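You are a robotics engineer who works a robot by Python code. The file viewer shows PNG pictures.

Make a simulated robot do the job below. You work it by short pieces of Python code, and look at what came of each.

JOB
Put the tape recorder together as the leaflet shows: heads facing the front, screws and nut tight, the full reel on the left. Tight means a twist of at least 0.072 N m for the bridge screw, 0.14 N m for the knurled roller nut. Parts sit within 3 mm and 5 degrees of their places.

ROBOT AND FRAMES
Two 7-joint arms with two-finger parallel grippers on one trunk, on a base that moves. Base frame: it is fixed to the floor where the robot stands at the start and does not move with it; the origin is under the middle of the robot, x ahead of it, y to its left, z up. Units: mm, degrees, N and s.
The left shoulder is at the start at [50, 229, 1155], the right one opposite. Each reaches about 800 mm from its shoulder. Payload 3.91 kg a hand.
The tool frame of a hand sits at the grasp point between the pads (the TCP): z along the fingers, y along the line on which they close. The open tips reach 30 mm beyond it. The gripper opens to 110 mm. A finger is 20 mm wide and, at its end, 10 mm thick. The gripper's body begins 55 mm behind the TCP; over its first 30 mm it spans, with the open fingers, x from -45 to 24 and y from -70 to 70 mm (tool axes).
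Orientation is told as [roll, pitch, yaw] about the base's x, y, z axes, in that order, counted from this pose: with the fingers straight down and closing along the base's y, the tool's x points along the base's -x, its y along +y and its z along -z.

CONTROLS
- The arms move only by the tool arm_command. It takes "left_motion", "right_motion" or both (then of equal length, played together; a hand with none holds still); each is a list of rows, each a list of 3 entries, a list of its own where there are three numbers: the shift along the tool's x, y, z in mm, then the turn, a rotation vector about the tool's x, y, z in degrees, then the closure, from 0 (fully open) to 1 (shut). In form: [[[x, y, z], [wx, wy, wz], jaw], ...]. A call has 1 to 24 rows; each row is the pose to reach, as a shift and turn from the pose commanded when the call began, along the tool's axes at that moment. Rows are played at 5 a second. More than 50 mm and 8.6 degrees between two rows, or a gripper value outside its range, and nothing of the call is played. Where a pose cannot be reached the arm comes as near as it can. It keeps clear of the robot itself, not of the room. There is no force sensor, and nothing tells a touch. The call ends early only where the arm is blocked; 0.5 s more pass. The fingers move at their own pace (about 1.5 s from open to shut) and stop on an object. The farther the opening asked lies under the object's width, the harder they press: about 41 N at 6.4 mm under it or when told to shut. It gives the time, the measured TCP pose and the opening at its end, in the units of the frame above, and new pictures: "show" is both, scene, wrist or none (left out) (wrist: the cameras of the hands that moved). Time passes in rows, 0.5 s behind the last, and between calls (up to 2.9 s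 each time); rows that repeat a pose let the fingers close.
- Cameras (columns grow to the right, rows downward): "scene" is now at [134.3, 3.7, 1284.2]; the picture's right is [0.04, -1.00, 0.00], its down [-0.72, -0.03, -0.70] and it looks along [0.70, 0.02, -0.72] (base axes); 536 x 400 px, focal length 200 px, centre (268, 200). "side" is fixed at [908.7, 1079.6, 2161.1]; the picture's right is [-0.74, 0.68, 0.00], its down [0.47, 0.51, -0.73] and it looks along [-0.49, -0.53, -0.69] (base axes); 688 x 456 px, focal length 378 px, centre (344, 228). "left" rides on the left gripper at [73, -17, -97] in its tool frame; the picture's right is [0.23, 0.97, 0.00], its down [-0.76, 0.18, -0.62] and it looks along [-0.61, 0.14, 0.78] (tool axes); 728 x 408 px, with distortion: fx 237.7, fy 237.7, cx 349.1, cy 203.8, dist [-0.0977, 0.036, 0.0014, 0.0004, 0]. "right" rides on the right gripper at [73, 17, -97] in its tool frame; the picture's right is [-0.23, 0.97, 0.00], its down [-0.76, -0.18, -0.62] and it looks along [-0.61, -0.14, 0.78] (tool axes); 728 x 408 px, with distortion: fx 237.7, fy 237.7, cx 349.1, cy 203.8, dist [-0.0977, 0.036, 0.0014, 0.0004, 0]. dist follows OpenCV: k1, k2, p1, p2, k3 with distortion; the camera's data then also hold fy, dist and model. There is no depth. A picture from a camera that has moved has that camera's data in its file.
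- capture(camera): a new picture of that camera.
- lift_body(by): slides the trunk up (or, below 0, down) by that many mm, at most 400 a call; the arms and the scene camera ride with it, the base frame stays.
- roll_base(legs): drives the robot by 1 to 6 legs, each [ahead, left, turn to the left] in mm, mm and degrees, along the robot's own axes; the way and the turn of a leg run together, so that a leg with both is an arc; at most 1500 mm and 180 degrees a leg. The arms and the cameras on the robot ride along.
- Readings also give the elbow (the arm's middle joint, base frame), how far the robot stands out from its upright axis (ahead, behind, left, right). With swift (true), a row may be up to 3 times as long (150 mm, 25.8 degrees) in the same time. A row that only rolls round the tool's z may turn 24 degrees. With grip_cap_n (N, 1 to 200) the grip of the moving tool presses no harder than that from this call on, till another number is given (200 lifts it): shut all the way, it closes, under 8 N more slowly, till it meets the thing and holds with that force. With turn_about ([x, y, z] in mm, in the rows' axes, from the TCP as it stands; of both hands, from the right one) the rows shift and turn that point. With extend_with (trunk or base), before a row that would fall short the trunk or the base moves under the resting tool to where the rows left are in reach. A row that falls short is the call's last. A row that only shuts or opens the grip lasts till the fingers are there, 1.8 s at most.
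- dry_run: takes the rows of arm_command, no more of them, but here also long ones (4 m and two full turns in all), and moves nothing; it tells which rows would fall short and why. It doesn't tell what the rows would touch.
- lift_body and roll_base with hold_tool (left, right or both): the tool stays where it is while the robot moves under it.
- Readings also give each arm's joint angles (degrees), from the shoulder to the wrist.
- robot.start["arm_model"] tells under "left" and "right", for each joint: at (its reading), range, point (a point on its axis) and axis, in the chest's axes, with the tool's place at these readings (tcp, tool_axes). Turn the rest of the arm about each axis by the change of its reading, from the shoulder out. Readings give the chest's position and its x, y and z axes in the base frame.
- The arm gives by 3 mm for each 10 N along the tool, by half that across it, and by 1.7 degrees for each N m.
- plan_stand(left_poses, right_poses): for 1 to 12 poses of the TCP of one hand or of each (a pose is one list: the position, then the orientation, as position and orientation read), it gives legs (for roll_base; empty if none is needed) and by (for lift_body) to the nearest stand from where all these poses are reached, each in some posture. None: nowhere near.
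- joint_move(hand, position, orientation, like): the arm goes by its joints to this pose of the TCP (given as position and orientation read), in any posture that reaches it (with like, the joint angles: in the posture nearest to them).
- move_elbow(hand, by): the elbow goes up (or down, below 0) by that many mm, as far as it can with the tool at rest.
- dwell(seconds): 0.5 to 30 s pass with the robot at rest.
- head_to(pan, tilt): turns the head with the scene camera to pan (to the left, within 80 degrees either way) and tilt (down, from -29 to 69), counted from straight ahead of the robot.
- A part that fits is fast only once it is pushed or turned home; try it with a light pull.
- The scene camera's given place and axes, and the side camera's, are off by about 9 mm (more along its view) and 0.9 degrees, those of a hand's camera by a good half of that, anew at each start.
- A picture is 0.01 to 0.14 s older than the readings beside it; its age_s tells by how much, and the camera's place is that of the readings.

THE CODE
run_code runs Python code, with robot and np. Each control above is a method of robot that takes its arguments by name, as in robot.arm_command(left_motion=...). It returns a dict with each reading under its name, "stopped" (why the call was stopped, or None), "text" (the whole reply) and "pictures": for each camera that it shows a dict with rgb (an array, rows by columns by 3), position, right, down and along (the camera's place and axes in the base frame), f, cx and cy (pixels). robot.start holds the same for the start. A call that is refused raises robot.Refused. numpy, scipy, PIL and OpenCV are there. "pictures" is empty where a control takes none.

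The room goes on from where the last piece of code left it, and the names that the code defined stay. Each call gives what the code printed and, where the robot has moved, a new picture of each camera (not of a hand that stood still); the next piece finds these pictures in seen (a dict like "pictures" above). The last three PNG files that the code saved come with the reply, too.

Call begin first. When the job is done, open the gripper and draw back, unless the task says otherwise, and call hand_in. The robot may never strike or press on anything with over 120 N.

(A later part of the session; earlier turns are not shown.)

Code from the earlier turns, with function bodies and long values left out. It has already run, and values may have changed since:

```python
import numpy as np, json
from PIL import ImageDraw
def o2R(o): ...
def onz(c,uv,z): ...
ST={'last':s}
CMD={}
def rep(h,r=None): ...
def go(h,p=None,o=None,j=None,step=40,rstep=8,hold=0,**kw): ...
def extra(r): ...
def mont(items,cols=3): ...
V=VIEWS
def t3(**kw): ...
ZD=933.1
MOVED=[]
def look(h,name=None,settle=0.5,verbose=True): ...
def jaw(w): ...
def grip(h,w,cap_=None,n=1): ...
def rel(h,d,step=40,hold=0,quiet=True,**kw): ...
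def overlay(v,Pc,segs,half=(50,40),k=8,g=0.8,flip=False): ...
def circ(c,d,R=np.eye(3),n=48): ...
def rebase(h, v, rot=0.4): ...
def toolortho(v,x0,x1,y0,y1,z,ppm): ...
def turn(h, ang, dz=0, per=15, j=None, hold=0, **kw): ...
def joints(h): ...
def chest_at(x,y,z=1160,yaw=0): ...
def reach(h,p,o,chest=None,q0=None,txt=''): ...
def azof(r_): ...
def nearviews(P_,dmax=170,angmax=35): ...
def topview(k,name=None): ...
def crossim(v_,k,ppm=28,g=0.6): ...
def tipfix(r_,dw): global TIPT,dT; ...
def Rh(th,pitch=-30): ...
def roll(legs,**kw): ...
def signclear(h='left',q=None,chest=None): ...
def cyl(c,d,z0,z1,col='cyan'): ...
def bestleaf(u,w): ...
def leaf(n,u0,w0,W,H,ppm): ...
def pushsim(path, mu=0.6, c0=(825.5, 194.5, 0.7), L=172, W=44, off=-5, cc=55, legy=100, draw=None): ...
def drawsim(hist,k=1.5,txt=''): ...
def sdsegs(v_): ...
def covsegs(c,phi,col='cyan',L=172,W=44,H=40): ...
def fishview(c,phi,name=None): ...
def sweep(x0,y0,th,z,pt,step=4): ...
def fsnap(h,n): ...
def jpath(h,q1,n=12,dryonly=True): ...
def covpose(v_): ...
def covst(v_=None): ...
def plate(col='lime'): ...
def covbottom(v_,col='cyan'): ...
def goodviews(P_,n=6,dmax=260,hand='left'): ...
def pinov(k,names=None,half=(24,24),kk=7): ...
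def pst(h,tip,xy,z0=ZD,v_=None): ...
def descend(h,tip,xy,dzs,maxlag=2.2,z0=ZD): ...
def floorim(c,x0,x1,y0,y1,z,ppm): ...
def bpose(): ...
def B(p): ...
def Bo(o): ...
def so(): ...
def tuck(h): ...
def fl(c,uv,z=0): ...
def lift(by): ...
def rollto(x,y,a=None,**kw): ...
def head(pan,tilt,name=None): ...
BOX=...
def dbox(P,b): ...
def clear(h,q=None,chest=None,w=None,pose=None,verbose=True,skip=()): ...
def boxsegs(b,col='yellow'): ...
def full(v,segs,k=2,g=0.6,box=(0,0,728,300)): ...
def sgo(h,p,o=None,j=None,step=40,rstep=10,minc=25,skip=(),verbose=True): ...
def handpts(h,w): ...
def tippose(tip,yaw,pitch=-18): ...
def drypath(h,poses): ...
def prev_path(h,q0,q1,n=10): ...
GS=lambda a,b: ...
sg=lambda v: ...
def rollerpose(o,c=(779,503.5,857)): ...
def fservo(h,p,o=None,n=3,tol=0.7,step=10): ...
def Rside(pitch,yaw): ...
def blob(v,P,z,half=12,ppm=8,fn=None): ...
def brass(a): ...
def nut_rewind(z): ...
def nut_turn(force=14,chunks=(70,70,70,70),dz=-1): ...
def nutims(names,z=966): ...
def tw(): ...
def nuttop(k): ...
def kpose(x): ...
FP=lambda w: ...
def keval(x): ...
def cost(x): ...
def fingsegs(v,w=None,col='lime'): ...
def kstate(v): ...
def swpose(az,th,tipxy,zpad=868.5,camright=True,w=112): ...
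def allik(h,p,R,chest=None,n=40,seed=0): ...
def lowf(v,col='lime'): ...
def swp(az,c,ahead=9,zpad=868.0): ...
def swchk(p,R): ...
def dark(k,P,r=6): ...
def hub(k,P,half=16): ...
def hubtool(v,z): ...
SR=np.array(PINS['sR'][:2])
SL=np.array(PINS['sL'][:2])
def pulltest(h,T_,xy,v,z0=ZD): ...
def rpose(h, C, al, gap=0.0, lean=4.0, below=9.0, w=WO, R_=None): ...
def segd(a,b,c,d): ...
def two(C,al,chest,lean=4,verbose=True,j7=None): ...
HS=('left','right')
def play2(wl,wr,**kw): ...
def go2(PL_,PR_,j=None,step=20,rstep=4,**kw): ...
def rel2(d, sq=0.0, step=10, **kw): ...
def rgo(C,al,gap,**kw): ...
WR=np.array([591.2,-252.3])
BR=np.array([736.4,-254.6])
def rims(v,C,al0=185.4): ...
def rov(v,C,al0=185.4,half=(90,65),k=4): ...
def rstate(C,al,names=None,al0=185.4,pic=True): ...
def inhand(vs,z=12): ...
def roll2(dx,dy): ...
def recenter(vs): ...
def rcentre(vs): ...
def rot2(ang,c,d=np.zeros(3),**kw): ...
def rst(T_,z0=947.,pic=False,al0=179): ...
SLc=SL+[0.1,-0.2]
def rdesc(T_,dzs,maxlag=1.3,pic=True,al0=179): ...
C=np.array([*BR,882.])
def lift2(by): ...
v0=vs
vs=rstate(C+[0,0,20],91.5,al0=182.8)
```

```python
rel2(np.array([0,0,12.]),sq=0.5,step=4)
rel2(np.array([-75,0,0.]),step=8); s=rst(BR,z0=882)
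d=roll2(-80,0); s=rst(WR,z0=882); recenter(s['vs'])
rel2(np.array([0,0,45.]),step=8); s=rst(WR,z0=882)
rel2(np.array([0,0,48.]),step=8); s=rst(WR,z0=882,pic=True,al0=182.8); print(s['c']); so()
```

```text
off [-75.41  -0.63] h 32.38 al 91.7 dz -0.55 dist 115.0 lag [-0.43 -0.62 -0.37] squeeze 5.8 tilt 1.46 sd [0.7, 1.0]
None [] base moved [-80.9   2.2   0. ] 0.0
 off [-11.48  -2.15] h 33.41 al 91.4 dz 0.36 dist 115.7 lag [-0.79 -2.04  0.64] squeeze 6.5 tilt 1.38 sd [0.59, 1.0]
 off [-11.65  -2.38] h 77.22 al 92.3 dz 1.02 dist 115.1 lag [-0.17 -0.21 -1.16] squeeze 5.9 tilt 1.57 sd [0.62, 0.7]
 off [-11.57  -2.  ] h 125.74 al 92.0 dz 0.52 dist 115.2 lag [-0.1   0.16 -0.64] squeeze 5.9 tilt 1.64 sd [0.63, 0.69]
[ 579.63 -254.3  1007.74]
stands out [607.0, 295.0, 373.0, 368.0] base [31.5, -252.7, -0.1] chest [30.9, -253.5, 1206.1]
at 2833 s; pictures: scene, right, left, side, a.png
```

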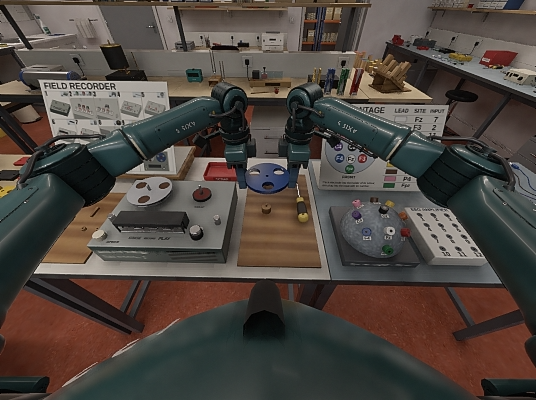

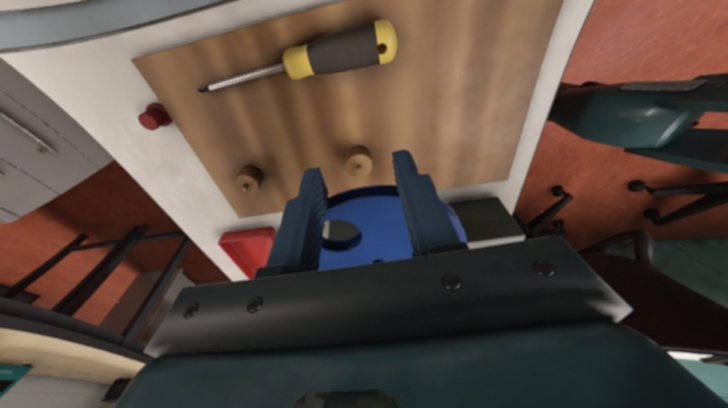

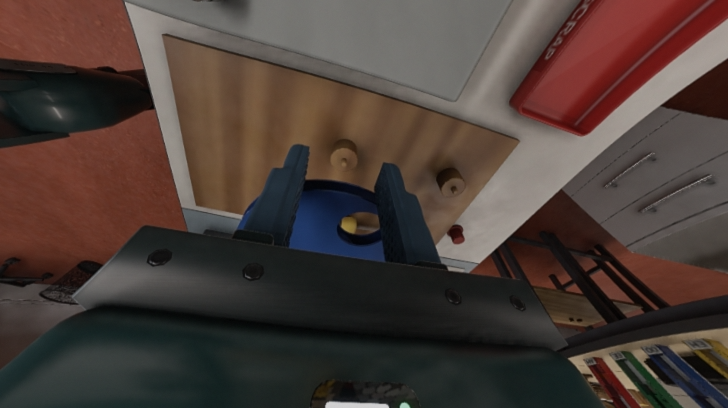

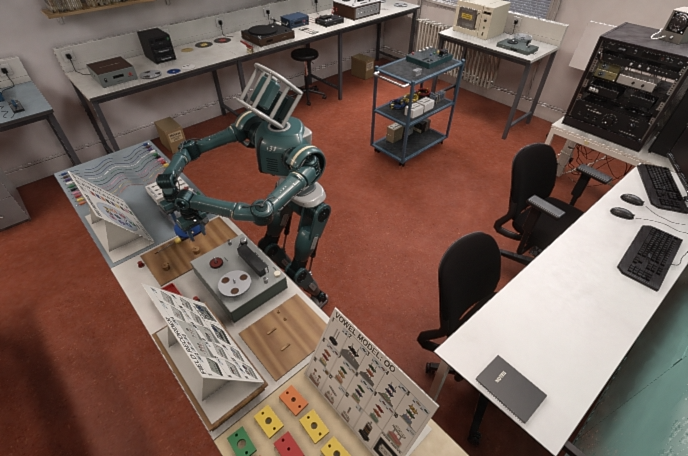

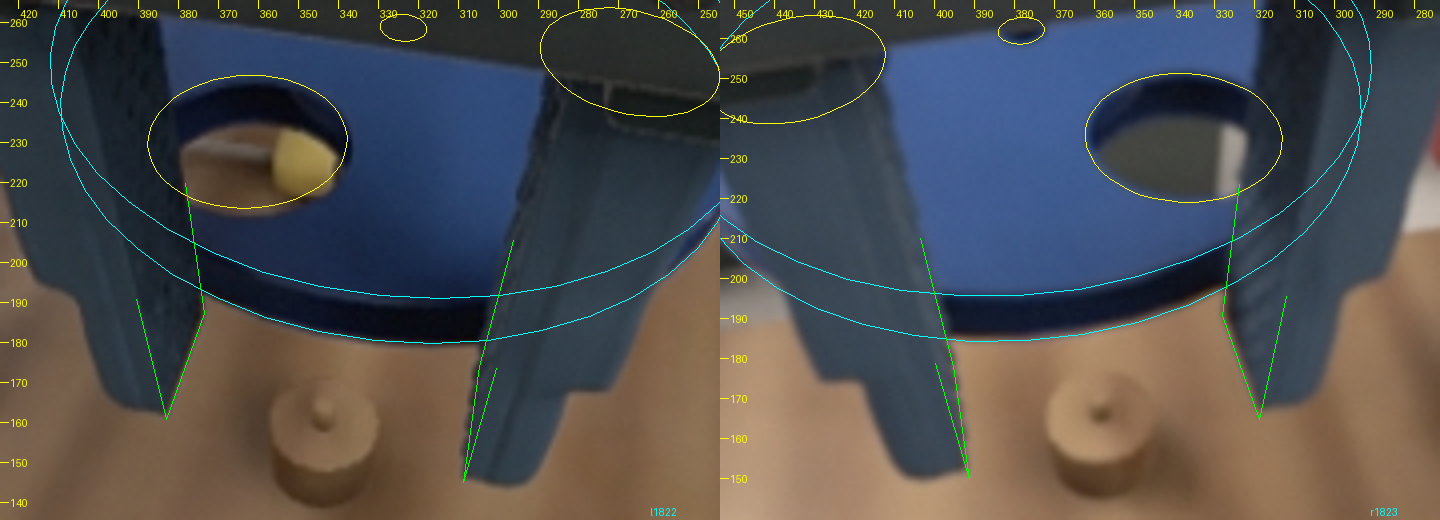

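```python
SRc=SR+[0.0,0.25]
d=roll2(0,200); s=rst(SRc); recenter(s['vs'])
rot2(-(s['al']-87.7),s['c'],np.array([-s['off'][0],-s['off'][1],-10])); s=rst(SRc)
rel2(np.array([-round(s['off'][0]),-round(s['off'][1]),round(35.5-s['h'])]),step=5); s=rst(SRc,pic=True)
for h in HS: clear(h)
```

```text
None [] base moved [ -0.6 199.7   0. ] -0.2
 off [-0.85 -2.73] h 60.59 al 91.7 dz 0.27 dist 115.5 lag [ 1.63 -0.49 -0.78] squeeze 6.1 tilt 1.76 sd [0.48, 0.62]
 off [-0.49  0.22] h 50.81 al 87.7 dz 1.55 dist 115.8 lag [-0.48  0.23  0.18] squeeze 6.7 tilt 1.33 sd [0.58, 0.61]
 off [-0.67 -0.01] h 35.86 al 87.6 dz 0.95 dist 115.5 lag [-0.64 -0.    0.23] squeeze 6.3 tilt 1.39 sd [0.55, 0.58]
  clear [(19, 'fing', 'wreelD'), (39, 'fing', 'platSR'), (39, 'fing', 'deck'), (55, 'fing', 'spR'), (55, 'fing', 'platSL'), (65, 'fing', 'cover')] elbow [ 379.  244. 1161.]
  clear [(37, 'fing', 'platSR'), (39, 'fing', 'deck'), (54, 'fing', 'spR'), (61, 'fing', 'guideR'), (85, 'body', 'spR'), (93, 'fing', 'roller')] elbow [ 378. -357. 1160.]
at 2845 s; pictures: scene, right, left, side, a.png
```

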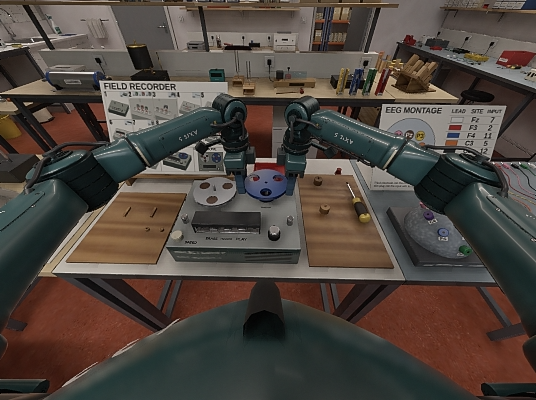

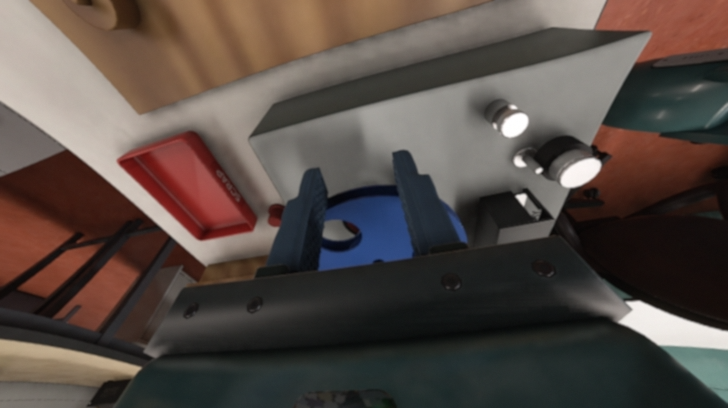

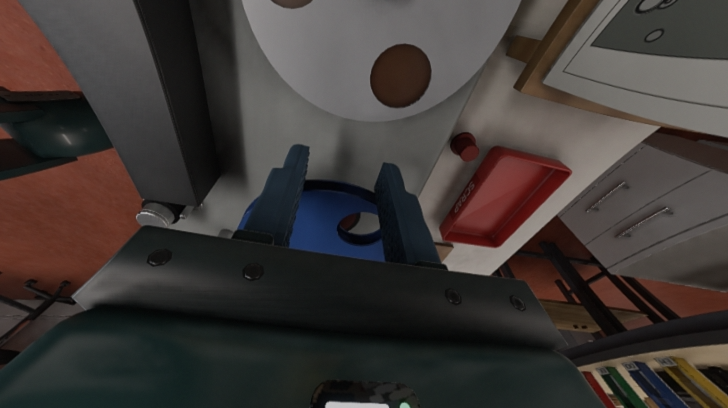

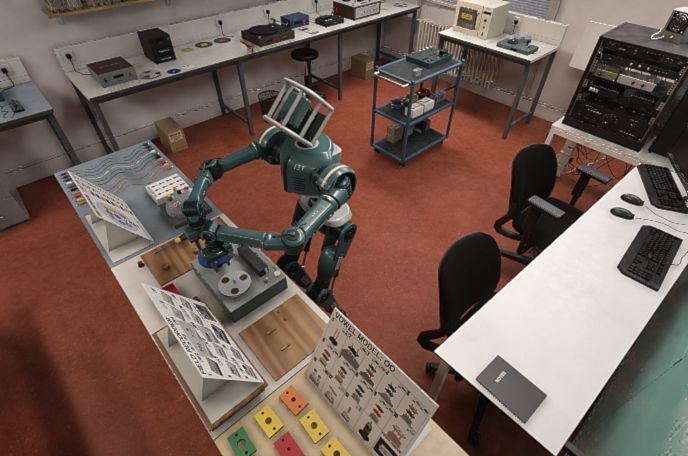

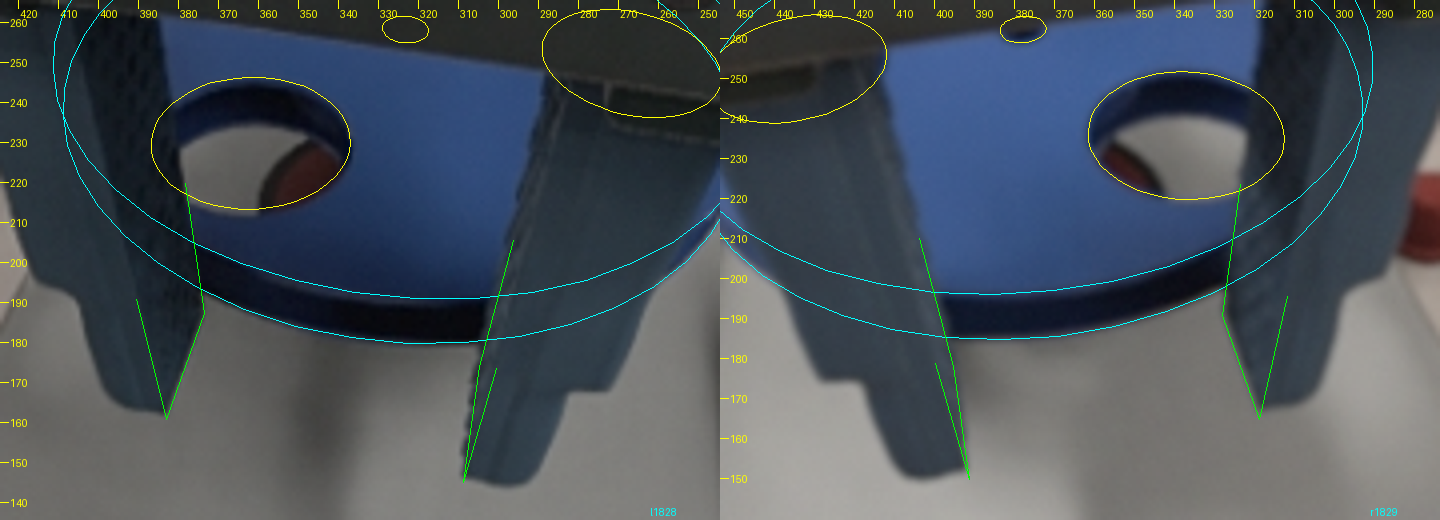

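```python
rel2(np.array([1.,0,0]),step=2); s=rst(SRc); vl,vr=s['vs']
pl=[(circ([*SRc,947],55),'yellow'),(circ([*SRc,947],48.5),'yellow')]
ims=[overlay(vl,[SRc[0]+20,SRc[1]+15,947],pl,half=(28,24),k=9,g=0.7,flip=True),overlay(vr,[SRc[0]+20,SRc[1]-15,947],pl,half=(28,24),k=9,g=0.7,flip=True),
 overlay(vl,[SL[0]+21,SL[1]-36,957],rims(vl,[*SLc,947.3],179),half=(56,48),k=4,g=0.9,flip=True),overlay(vr,[478.3,-119.6,950],cyl([478.3,-119.6],17,ZD,957),half=(28,24),k=9,g=0.9,flip=True)]
mont(ims,2).save('a.png')
```

```text
off [0.33 0.06] h 36.12 al 87.8 dz 0.77 dist 115.6 lag [-0.64  0.09  0.49] squeeze 6.5 tilt 1.34 sd [0.56, 0.59]
at 2846 s; pictures: scene, side, a.png
```

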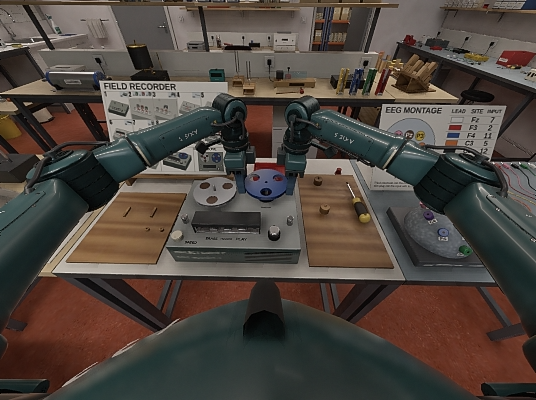

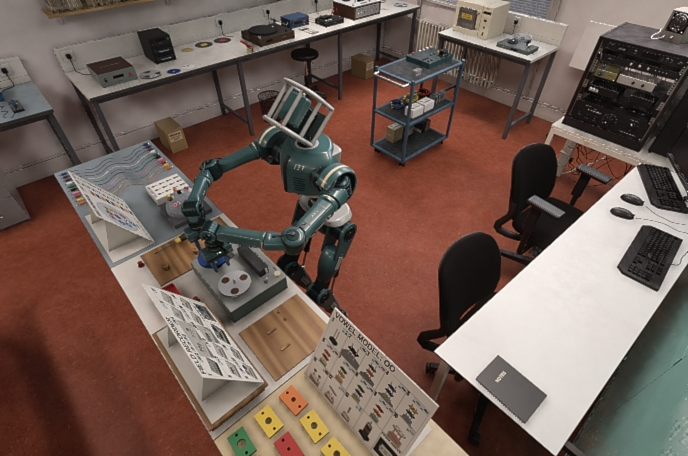

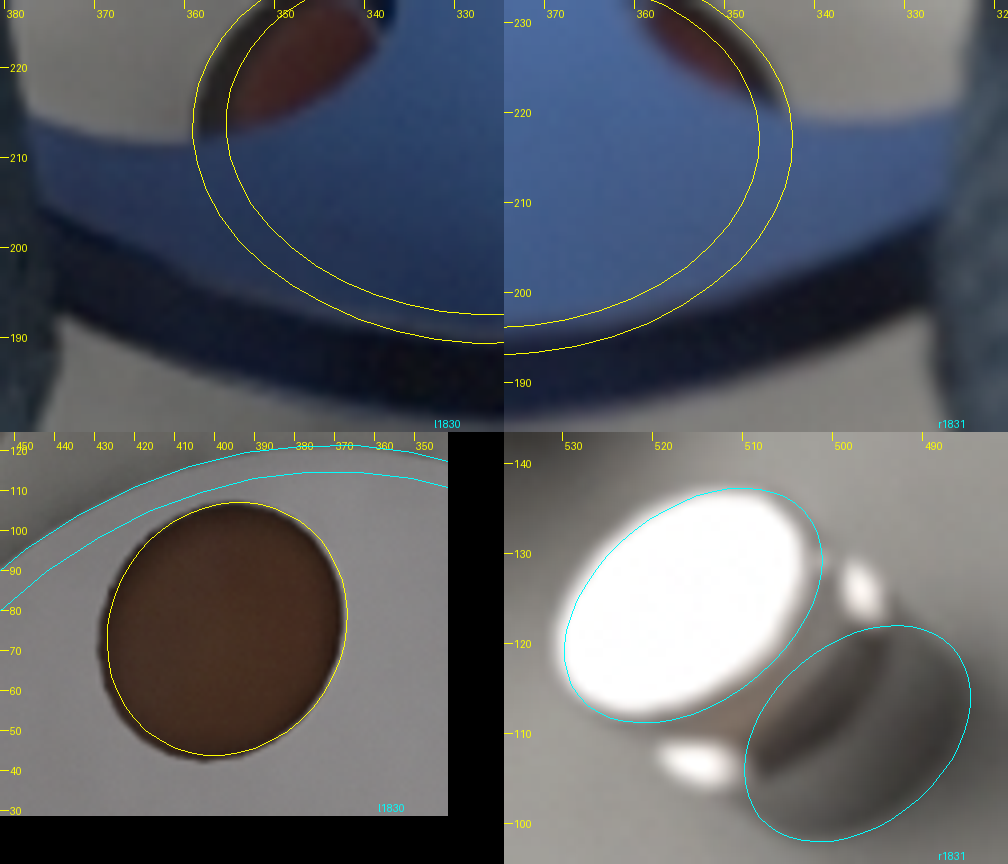

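```python
s=rdesc(SRc,[2,2,2,2,3,4],maxlag=1.7)
```

```text
off [ 0.76 -0.61] h 33.86 al 87.5 dz 0.10 dist 115.8 lag [-0.21 -0.61  0.22] squeeze 6.6 tilt 1.32 sd [0.55, 0.58]
 off [ 0.63 -0.26] h 31.81 al 87.7 dz 0.99 dist 115.8 lag [-0.36 -0.26  0.18] squeeze 6.7 tilt 1.35 sd [0.55, 0.59]
 off [ 0.48 -0.66] h 29.64 al 86.9 dz -0.47 dist 115.8 lag [-0.49 -0.66  0.  ] squeeze 6.6 tilt 1.30 sd [0.55, 0.58]
 off [ 0.38 -0.83] h 28.02 al 86.8 dz -0.05 dist 115.5 lag [-0.59 -0.82  0.41] squeeze 6.3 tilt 1.55 sd [0.54, 0.59]
 off [ 1.27 -0.44] h 24.13 al 88.1 dz 1.23 dist 115.3 lag [ 0.32 -0.42 -0.51] squeeze 6.2 tilt 1.35 sd [0.54, 0.59]
 off [ 0.4  -0.31] h 20.78 al 87.4 dz 0.71 dist 115.5 lag [-0.54 -0.3   0.15] squeeze 6.4 tilt 1.41 sd [0.54, 0.57]
at 2857 s; pictures: scene, right, left, side, a.png
```

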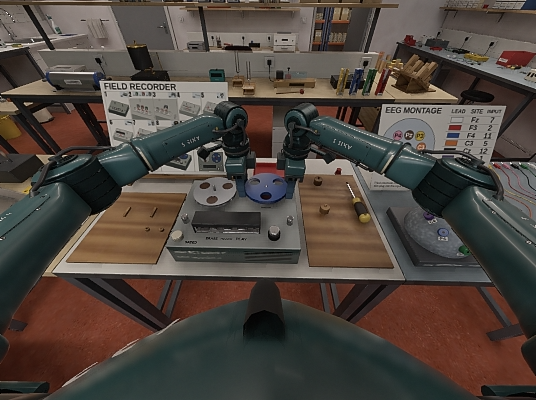

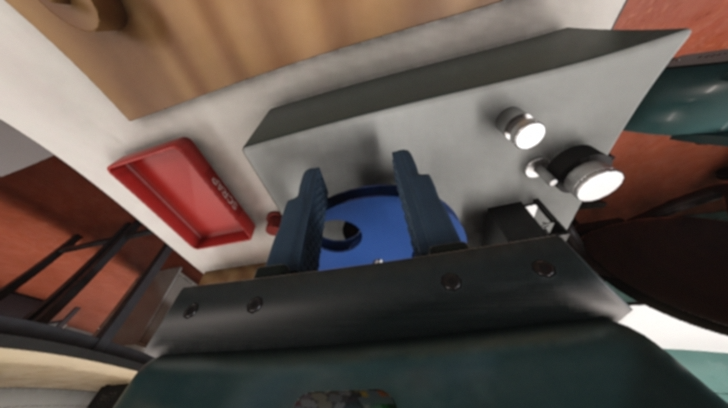

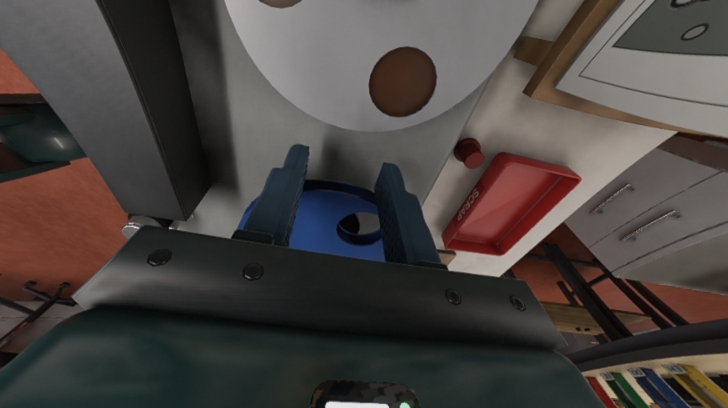

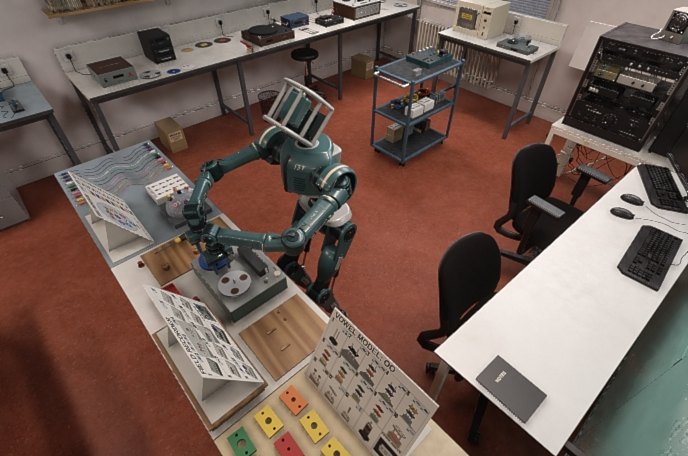

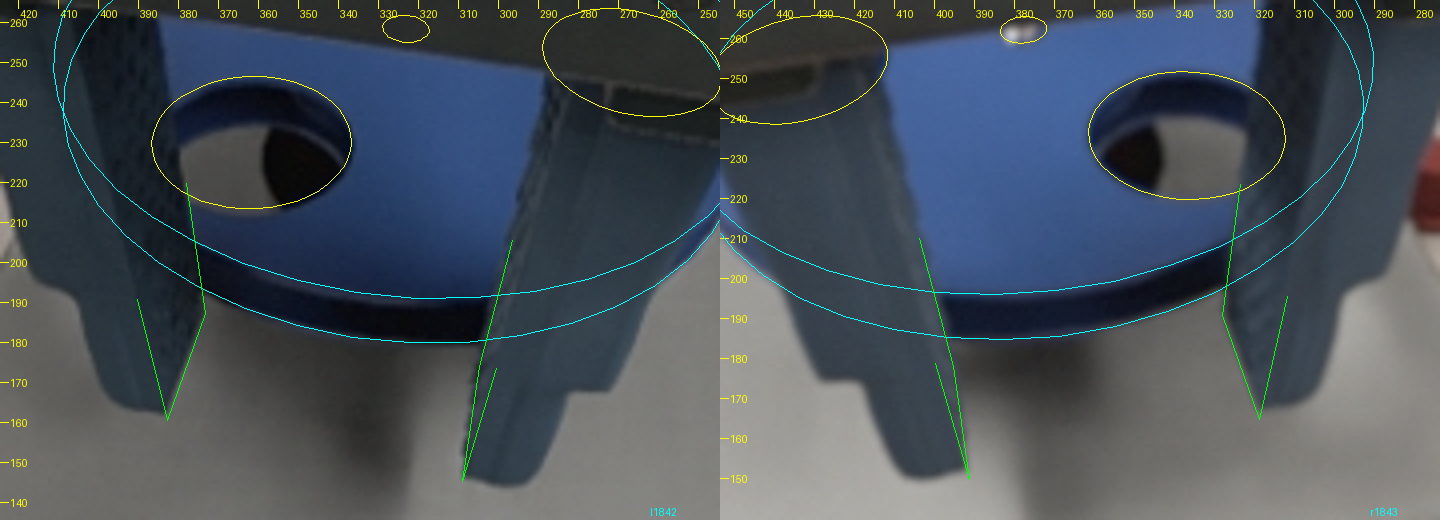

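```python
s=rdesc(SRc,[6,6,4,3,2,1,1,1],maxlag=2.2)
rel2(np.array([0,0,max(1,round(s['lag'][2])-1)]),step=1.5); s=rst(SRc)
assert s['h']<2.2
rel2(np.zeros(3),sq=-3,step=1); rel2(np.array([0,0,1.]),sq=-5,step=2)
rel2(np.array([0,0,62.]),sq=-1,step=10)
vs=[look(h,f'bd{i}') for i,h in enumerate(HS)]
mont([overlay(v,[*SR,957],rims(v,[*SRc,947.3],179),half=(95,70),k=4,g=0.8,flip=True) for v in vs],2).save('a.png')
```

```text
off [ 1.   -0.41] h 14.49 al 87.6 dz -0.53 dist 115.2 lag [ 0.04 -0.39 -0.15] squeeze 6.0 tilt 1.31 sd [0.5, 0.58]
 off [ 0.63 -0.07] h 8.70 al 87.7 dz 0.35 dist 115.7 lag [-0.36 -0.04  0.06] squeeze 6.6 tilt 1.30 sd [0.5, 0.56]
 off [ 0.54 -0.43] h 5.04 al 87.8 dz 0.93 dist 116.0 lag [-0.44 -0.41  0.41] squeeze 6.8 tilt 1.33 sd [0.5, 0.56]
 off [ 0.65 -0.57] h 1.63 al 87.4 dz 0.80 dist 115.2 lag [-0.31 -0.54 -0.01] squeeze 6.1 tilt 1.27 sd [0.53, 0.56]
 off [0.46 0.11] h 0.72 al 87.9 dz 1.56 dist 116.0 lag [-0.53  0.14  1.09] squeeze 6.9 tilt 1.31 sd [0.48, 0.56]
 off [0.51 0.21] h 0.66 al 87.8 dz 1.58 dist 115.9 lag [-0.48  0.24  2.02] squeeze 6.8 tilt 1.24 sd [0.47, 0.55]
 off [0.5  0.16] h 0.61 al 88.0 dz 1.85 dist 115.8 lag [-0.49  0.19  2.96] squeeze 6.7 tilt 1.22 sd [0.48, 0.56]
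  contact
 off [ 0.61 -0.3 ] h 0.84 al 87.9 dz 0.98 dist 115.8 lag [-0.36 -0.28  1.2 ] squeeze 6.7 tilt 1.21 sd [0.52, 0.57]
bd0: 19 feats (12 ok), 0 labels []; tcp [ 586.29   19.72 1031.33] o [ -0.11  -4.12 -92.69] d=[ 0.36  0.07  0.14  0.01 -0.   -0.  ] sd=[0.42 0.34 0.47] vs cmd [ 0.17 -0.62  1.62]
bd1: 8 feats (4 ok), 0 labels []; tcp [ 578.3  -128.02 1030.07] o [-0.25 -3.85 87.62] d=[-0.09 -0.   -0.17  0.03  0.01 -0.06] sd=[0.54 0.48 0.59] vs cmd [-0.73  1.15  0.35]
at 2876 s; pictures: scene, right, left, side, a.png
```

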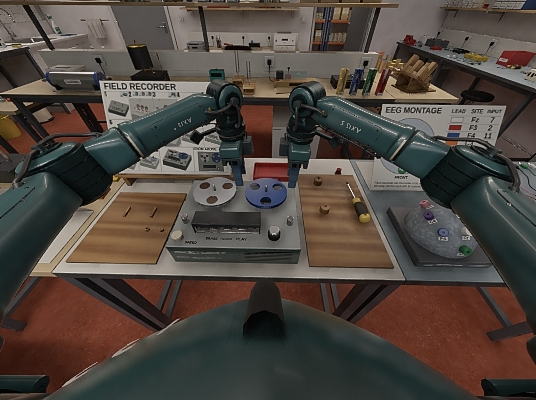

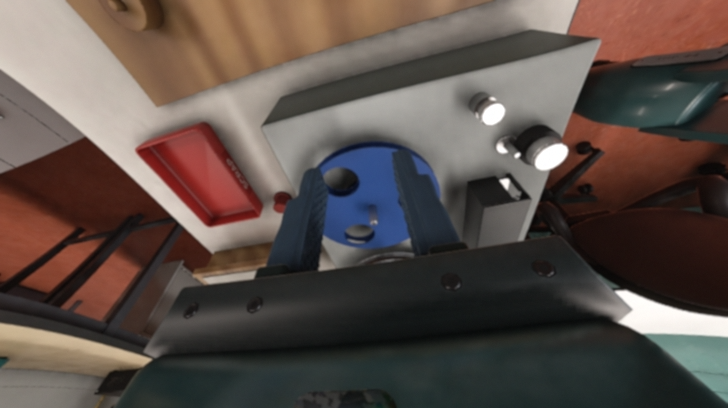

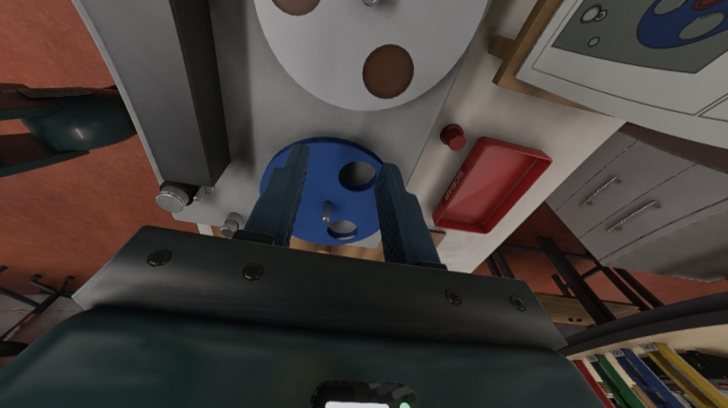

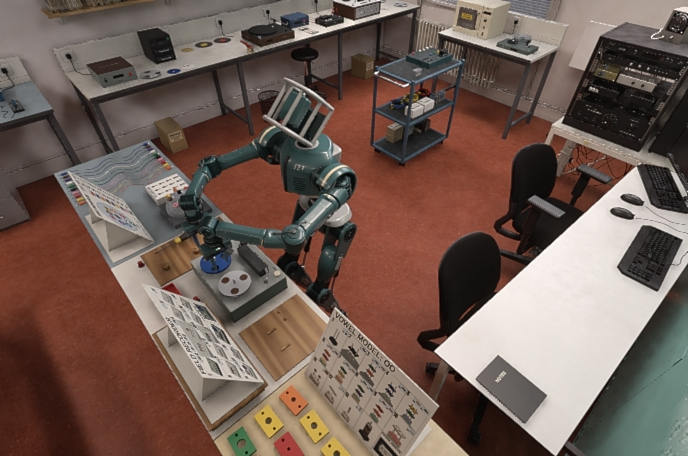

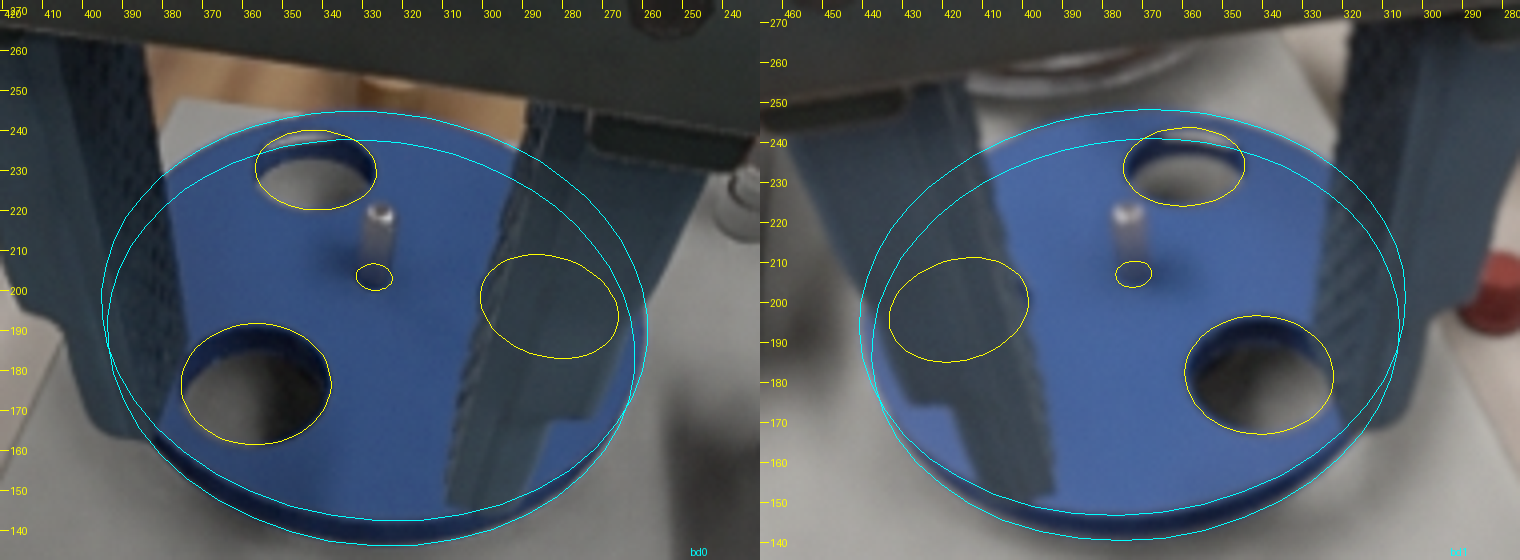

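```python
for h,v in zip(HS,vs): rebase(h,v,rot=0.0)
del BOX['breel']; BOX['breelD']=([517,-119,933],[646,10,958]); BOX['ped2']=([720,-270,850],[752,-238,892])
MOVED.append(([505,-130,925],[660,22,965])); MOVED.append(([665,-325,858],[806,-185,900]))
b,_=bpose()
go2(([b[0]+500,b[1]+190,1090],o2R([0,0,-90])),([b[0]+500,b[1]-190,1090],o2R([0,0,90])),step=30)
turn('right',270,per=20); turn('left',-190,per=20)
go('left',[b[0]+300,b[1]+330,1100],[0,0,80],j=jaw(70),quiet=True)
go('right',[b[0]+430,b[1]-200,1090],[0,0,-20],j=jaw(45),quiet=True)
ch=chest_at(105,-165,1215,35)
for p,o in (([722,-6,895],[0,0,40]),([811,-356,895],[0,0,0]),([811,-356,895],[0,0,-60]),([*SL,1010],[0,0,0]),([*SR,1010],[0,0,0])):
    q=reach('right',np.array(p,float),o,ch,q0=[90,25,-90,70,-90,85,0]); clear('right',q,ch,w=36)
```

```text
right [722.  -6. 895.] q [  79.   26.  -94.   54.  -93.   76. -156.] err 0.0 elbow [ 575. -259. 1157.] wrist [ 722.   -6. 1085.]
  clear [(4, 'body', 'leaf0'), (4, 'fing', 'ret1'), (7, 'fing', 'tray'), (12, 'body', 'wreelD'), (14, 'fing', 'ours'), (17, 'body', 'deck')] elbow [ 575. -259. 1157.]
 right [ 811. -356.  895.] q [  75.   66.  -94.   59.  -86.   72. -152.] err 0.0 elbow [ 549. -470. 1177.] wrist [ 811. -356. 1085.]
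  clear [(2, 'fing', 'ret2'), (8, 'fing', 'boardR'), (14, 'fing', 'ours'), (33, 'fore', 'eeg2'), (41, 'body', 'eeg1'), (41, 'body', 'eeg2')] elbow [ 549. -470. 1177.]
 right [ 811. -356.  895.] q [ 76.  66. -95.  59. -86.  72. -92.] err 0.0 elbow [ 549. -470. 1178.] wrist [ 811. -356. 1085.]
  clear [(2, 'fing', 'ret2'), (7, 'fing', 'boardR'), (14, 'fing', 'ours'), (33, 'fore', 'eeg2'), (37, 'body', 'eeg1'), (37, 'body', 'eeg2')] elbow [ 549. -470. 1178.]
 right [ 584.3  101.3 1010. ] q [ 89.  15. -92.  69. -90.  88. -91.] err 0.0 elbow [ 561. -198. 1211.] wrist [ 584.  101. 1200.]
  clear [(14, 'fing', 'spL'), (21, 'fing', 'wreelD'), (32, 'fing', 'platSL'), (46, 'fing', 'deck'), (69, 'fing', 'breelD'), (83, 'wrist', 'spL')] elbow [ 561. -198. 1211.]
 right [ 581.6  -54.7 1010. ] q [ 90.  44. -92. 104. -91.  88. -85.] err 0.0 elbow [ 586. -355. 1213.] wrist [ 582.  -55. 1200.]
  clear [(14, 'fing', 'spR'), (21, 'fing', 'breelD'), (32, 'fing', 'platSR'), (46, 'fing', 'deck'), (69, 'fing', 'wreelD'), (83, 'wrist', 'spR')] elbow [ 586. -355. 1213.]
at 2889 s; pictures: scene, right, left, side
```

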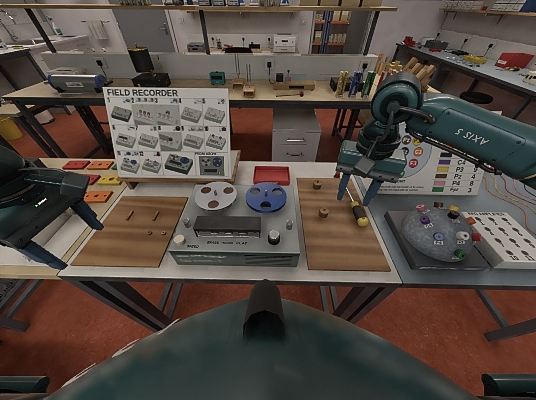

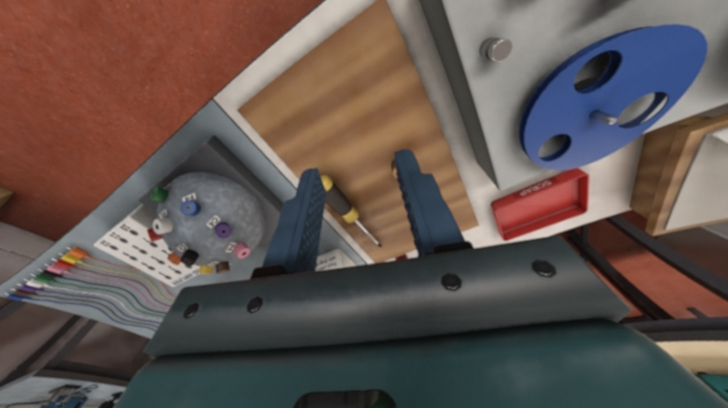

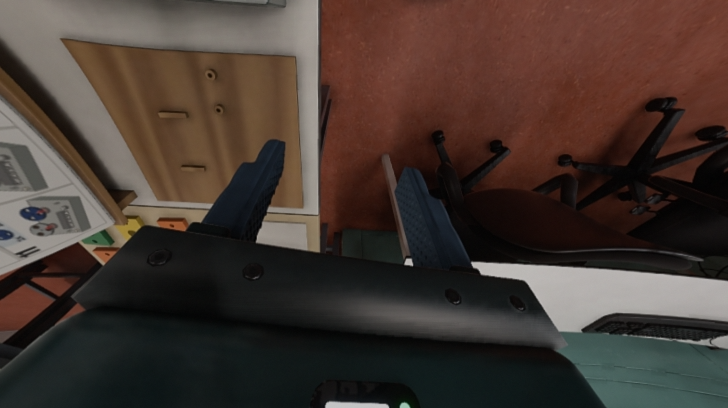

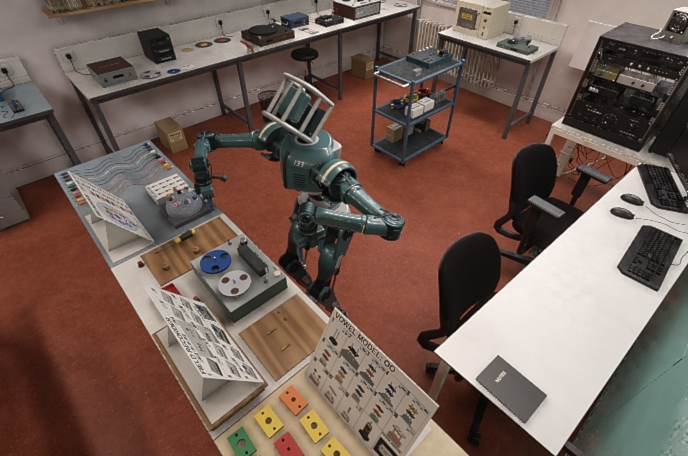

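```python
R1=np.array([722.,-6]); R2=np.array([811.,-356])
ims=[overlay(k,[*R2,862],cyl(R2,26,850,856)+cyl(R2,19,856,876,'yellow'),half=(32,32),k=6,g=0.7,flip=True) for k in ('r1799','r1811','r1815','r1823')]
ims+=[overlay(k,[*R1,862],cyl(R1,26,850,856)+cyl(R1,19,856,876,'yellow'),half=(24,24),k=8,g=0.7,flip=True) for k in ('wd1','r1757','l1842','bd0')]
mont(ims,4).save('a.png')
leaf('leaf0',130,183,32,32,14).save('b.png')
```

```text
at 2889 s; pictures: a.png, b.png
```

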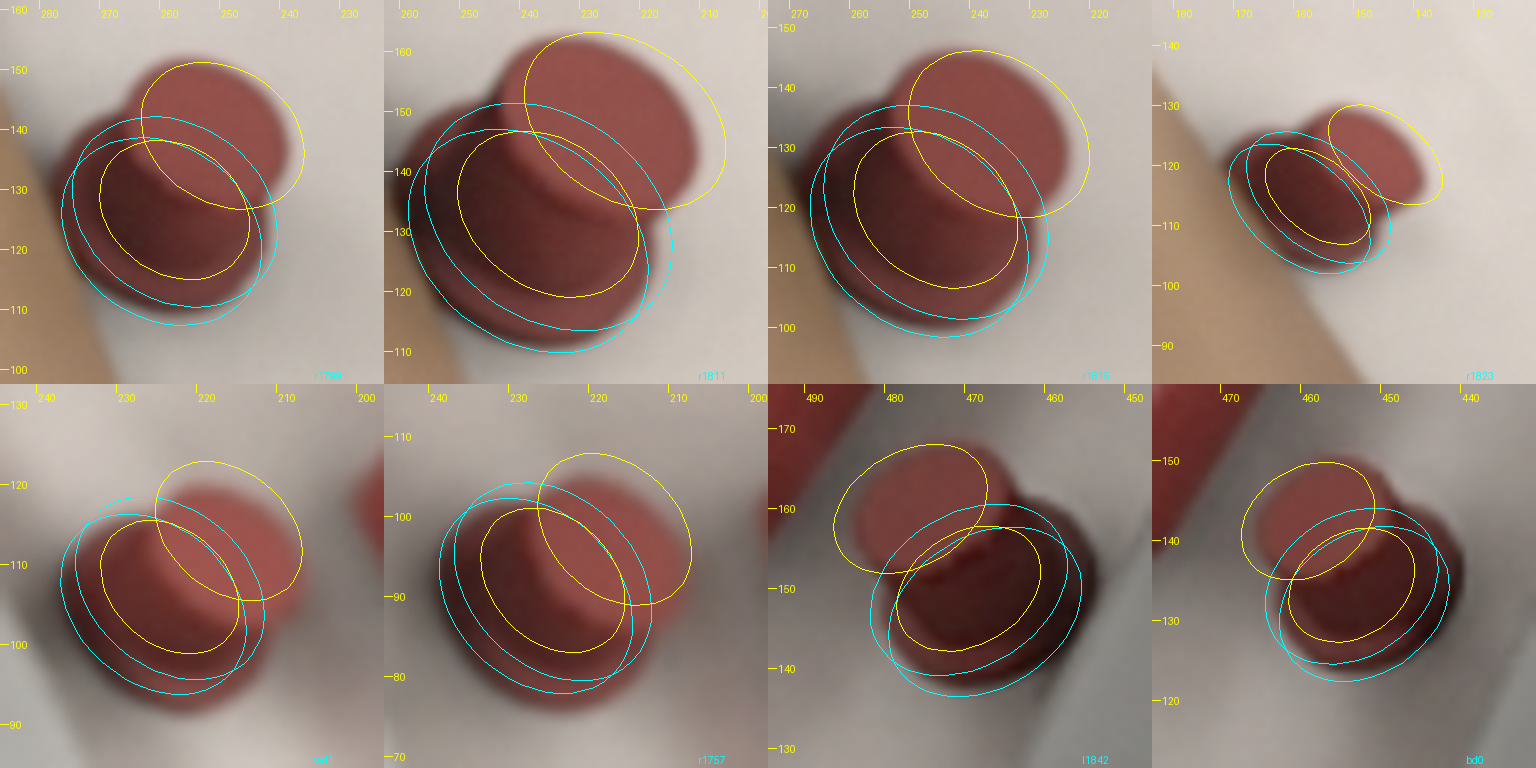

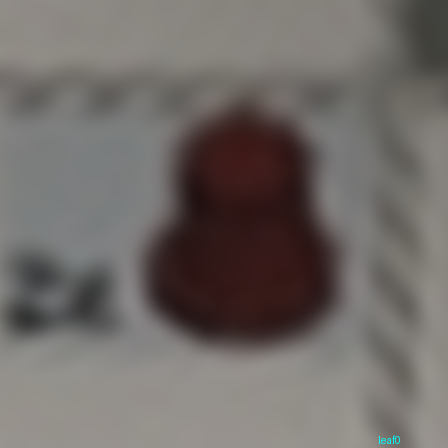

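```python
print(t3(wd1=(216.2,110.8),r1757=(218.2,95.8),l1842=(473.7,160.6),bd0=(456.5,142.6)))
print(t3(r1799=(251.8,139.7),r1811=(228,147.5),r1815=(238.5,132.5),r1823=(148.3,121.5)))
rollto(105,-165,35)
rep('right'); print(joints('right')); clear('right'); clear('left')
```

```text
(array([720.76,  -8.1 , 873.55]), array([0.58, 0.55, 0.31, 0.3 ]))
(array([ 811.27, -354.04,  871.42]), array([0.78, 0.71, 0.18, 0.47]))
None []
stands out [478.0, 295.0, 601.0, 509.0] base [104.8, -166.5, 35.5] chest [104.2, -169.5, 1224.5]
right t=2892.3 p=[ 568.6  -81.2 1090.1] o=[-0.2 -0.1 15.4] open=44.9 err=[0. 0. 0.] rerr=[0. 0. 0.] stop=None
[ 85.8  47.  -74.3 109.2 -88.7 103.1 -98.3]
  clear [(81, 'fing', 'spR'), (101, 'fing', 'breelD'), (110, 'fing', 'cover'), (112, 'fing', 'platSR'), (126, 'fing', 'deck'), (127, 'fing', 'guideR')] elbow [ 584. -373. 1213.]
  clear [(261, 'fing', 'deck'), (268, 'fing', 'knob'), (280, 'fing', 'ours'), (294, 'body', 'knob'), (295, 'body', 'deck'), (297, 'body', 'vsign')] elbow [-135.  320. 1228.]
at 2892 s; pictures: scene, right, left, side
```

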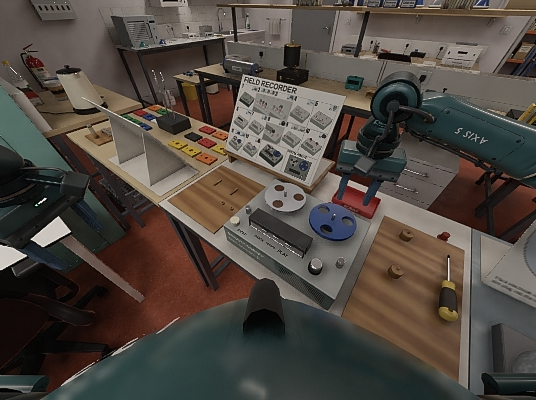

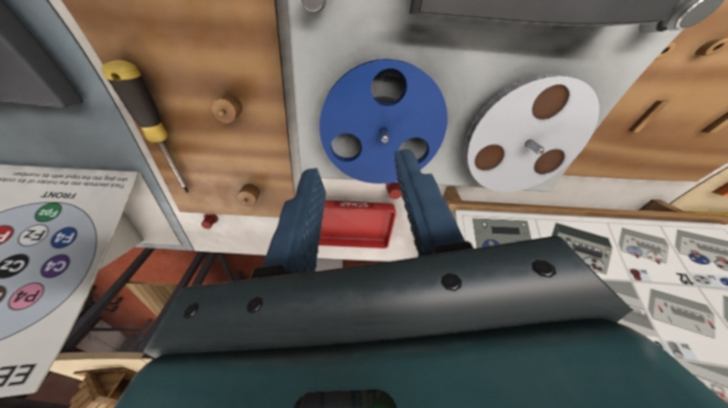

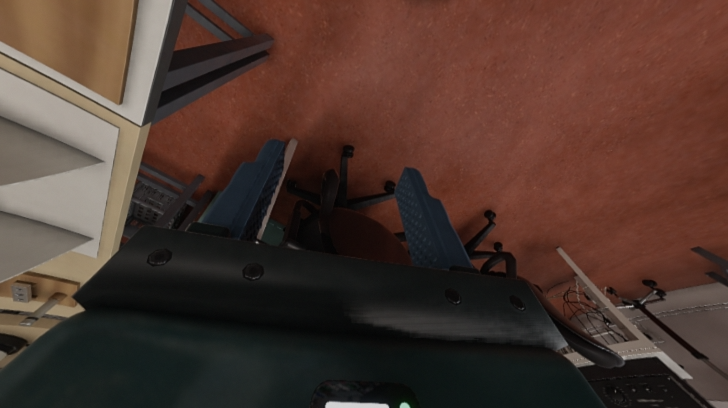

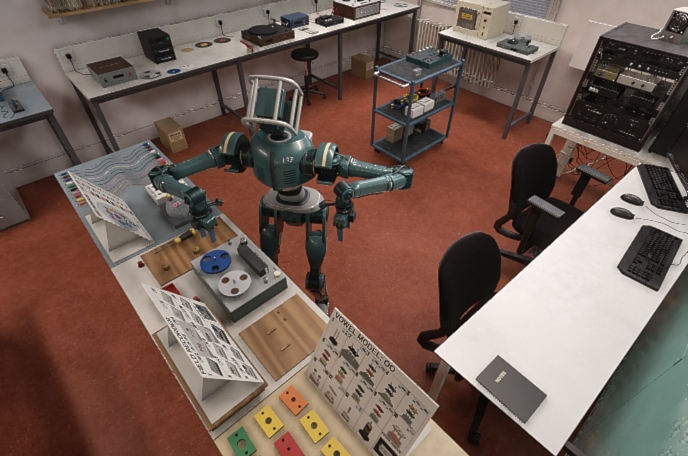

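```python
R2=np.array([811.3,-354.]); R1=np.array([720.8,-8.1])
sgo('right',[760,-250,1030],[0,0,-10],j=jaw(36),minc=22)
sgo('right',[*R2,980],[0,0,-20],minc=22,step=30)
sgo('right',[*R2,925],[0,0,-20],minc=15,step=20,skip=(('fing','ret2'),))
v=look('right','rt0')
overlay(v,[*R2,862],cyl(R2,26,850,854)+cyl(R2,19,854,872.5,'yellow'),half=(40,40),k=8,g=0.7,flip=True).save('a.png')
```

```text
right t=2897.2 p=[ 759.7 -247.5 1028.4] o=[-0.2  0.2 -9.7] open=36.0 err=[-0.3  2.5 -1.6] rerr=[-0.16  0.23  0.3 ] stop=None
   [  77.9   64.8  -73.8   81.   -95.8   94.6 -119.8]  clear [(106, 'fing', 'ped2'), (135, 'fing', 'sdrv'), (137, 'fing', 'tray'), (138, 'fing', 'deck'), (138, 'fing', 'ret2'), (139, 'fore', 'eeg3')] elbow [ 554. -465. 1199.]
right t=2900.3 p=[ 812.2 -353.8  979.1] o=[ -0.1   0.3 -19.9] open=36.0 err=[ 0.9  0.2 -0.9] rerr=[0.01 0.32 0.1 ] stop=None
   [  71.9   68.7  -73.8   64.2  -95.3   86.8 -130.2]  clear [(32, 'body', 'eeg2'), (32, 'body', 'eeg3'), (47, 'fore', 'eeg3'), (63, 'body', 'eeg1'), (65, 'wrist', 'eeg3'), (66, 'wrist', 'eeg2')] elbow [ 542. -486. 1189.]
right t=2902.2 p=[ 810.5 -354.1  924.4] o=[ -0.1   0.3 -19.9] open=36.0 err=[-0.8 -0.1 -0.6] rerr=[0.01 0.32 0.1 ] stop=None
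   [  68.6   66.9  -78.8   61.2  -93.    78.8 -131.1]  clear [(32, 'body', 'eeg2'), (32, 'body', 'eeg3'), (32, 'body', 'eeg1'), (37, 'fing', 'boardR'), (42, 'fore', 'eeg2'), (44, 'fing', 'ours')] elbow [ 545. -479. 1176.]
rt0: 11 feats (3 ok), 0 labels []; tcp [ 810.79 -354.69  925.31] o [ -0.14   0.14 -19.94] d=[-0.04 -0.13  0.36 -0.05  0.01 -0.04] sd=[0.35 0.58 0.5 ] vs cmd [-0.51 -0.69  0.31]
at 2903 s; pictures: scene, right, side, a.png
```

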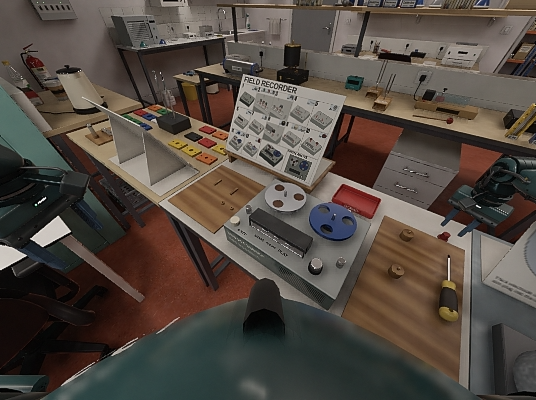

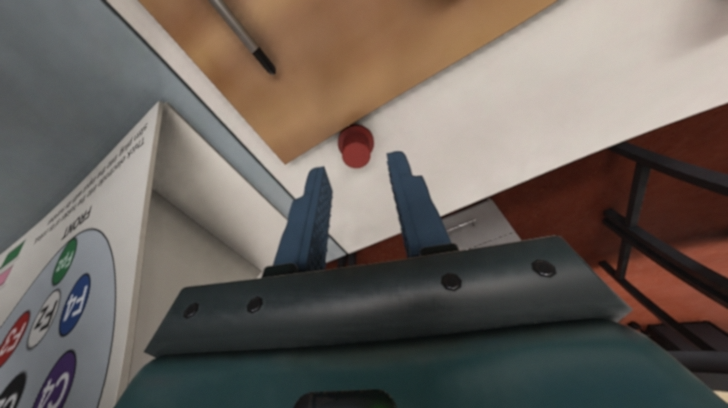

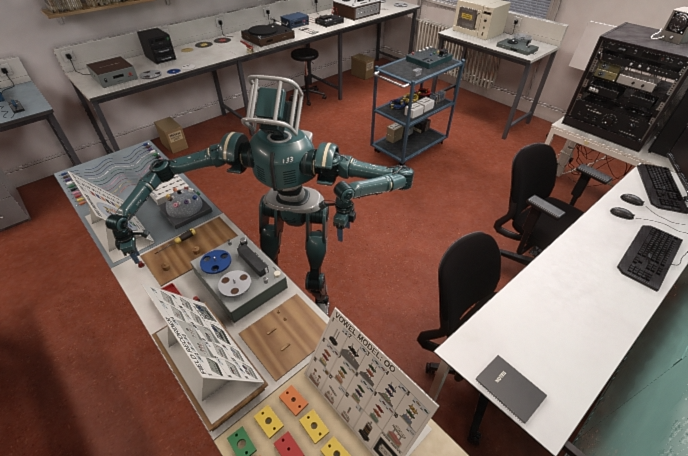

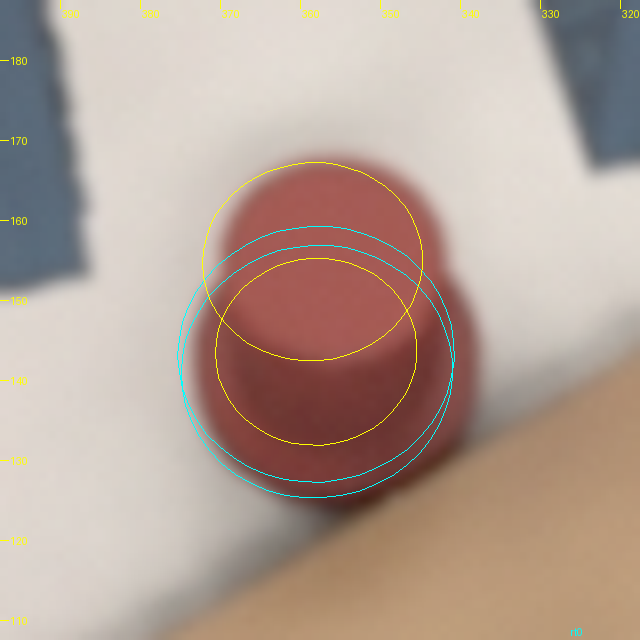

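```python
R2=onz(V['rt0'],(355.9,155.4),872.5)[:2]; print(R2); FOFF={}
v=fservo('right',[*R2,891.5],[0,0,-20],step=8)
grip('right',0,25,4); v=fsnap('right','rt1'); print(v['open'],v['T'][0]); zt=v['T'][0][2]-872.5; zb=v['T'][0][2]-850
a=toolortho(v,-25,25,-25,25,zt,10)
rel('right',[0,0,25],step=8,quiet=True); v=fsnap('right','rt2')
def retim(v,zt,zb):
    b=toolortho(v,-25,25,-25,25,zt,10); d=ImageDraw.Draw(b); d.ellipse([250-95,250-95,250+95,250+95],outline='cyan')
    c=toolortho(v,-25,25,-25,25,zb,10); d=ImageDraw.Draw(c); d.ellipse([250-130,250-130,250+130,250+130],outline='cyan'); return [b,c]
mont([a]+retim(v,zt,zb),3).save('a.png'); print(zt,zb)
```

```text
[ 810.48 -355.56]
  err [-1.22  0.95  0.45]
  err [ 0.27 -0.51  0.63]
19.2 [ 811.57 -355.94  892.03]
19.533526677024383 42.03352667702438
at 2909 s; pictures: scene, right, side, a.png
```

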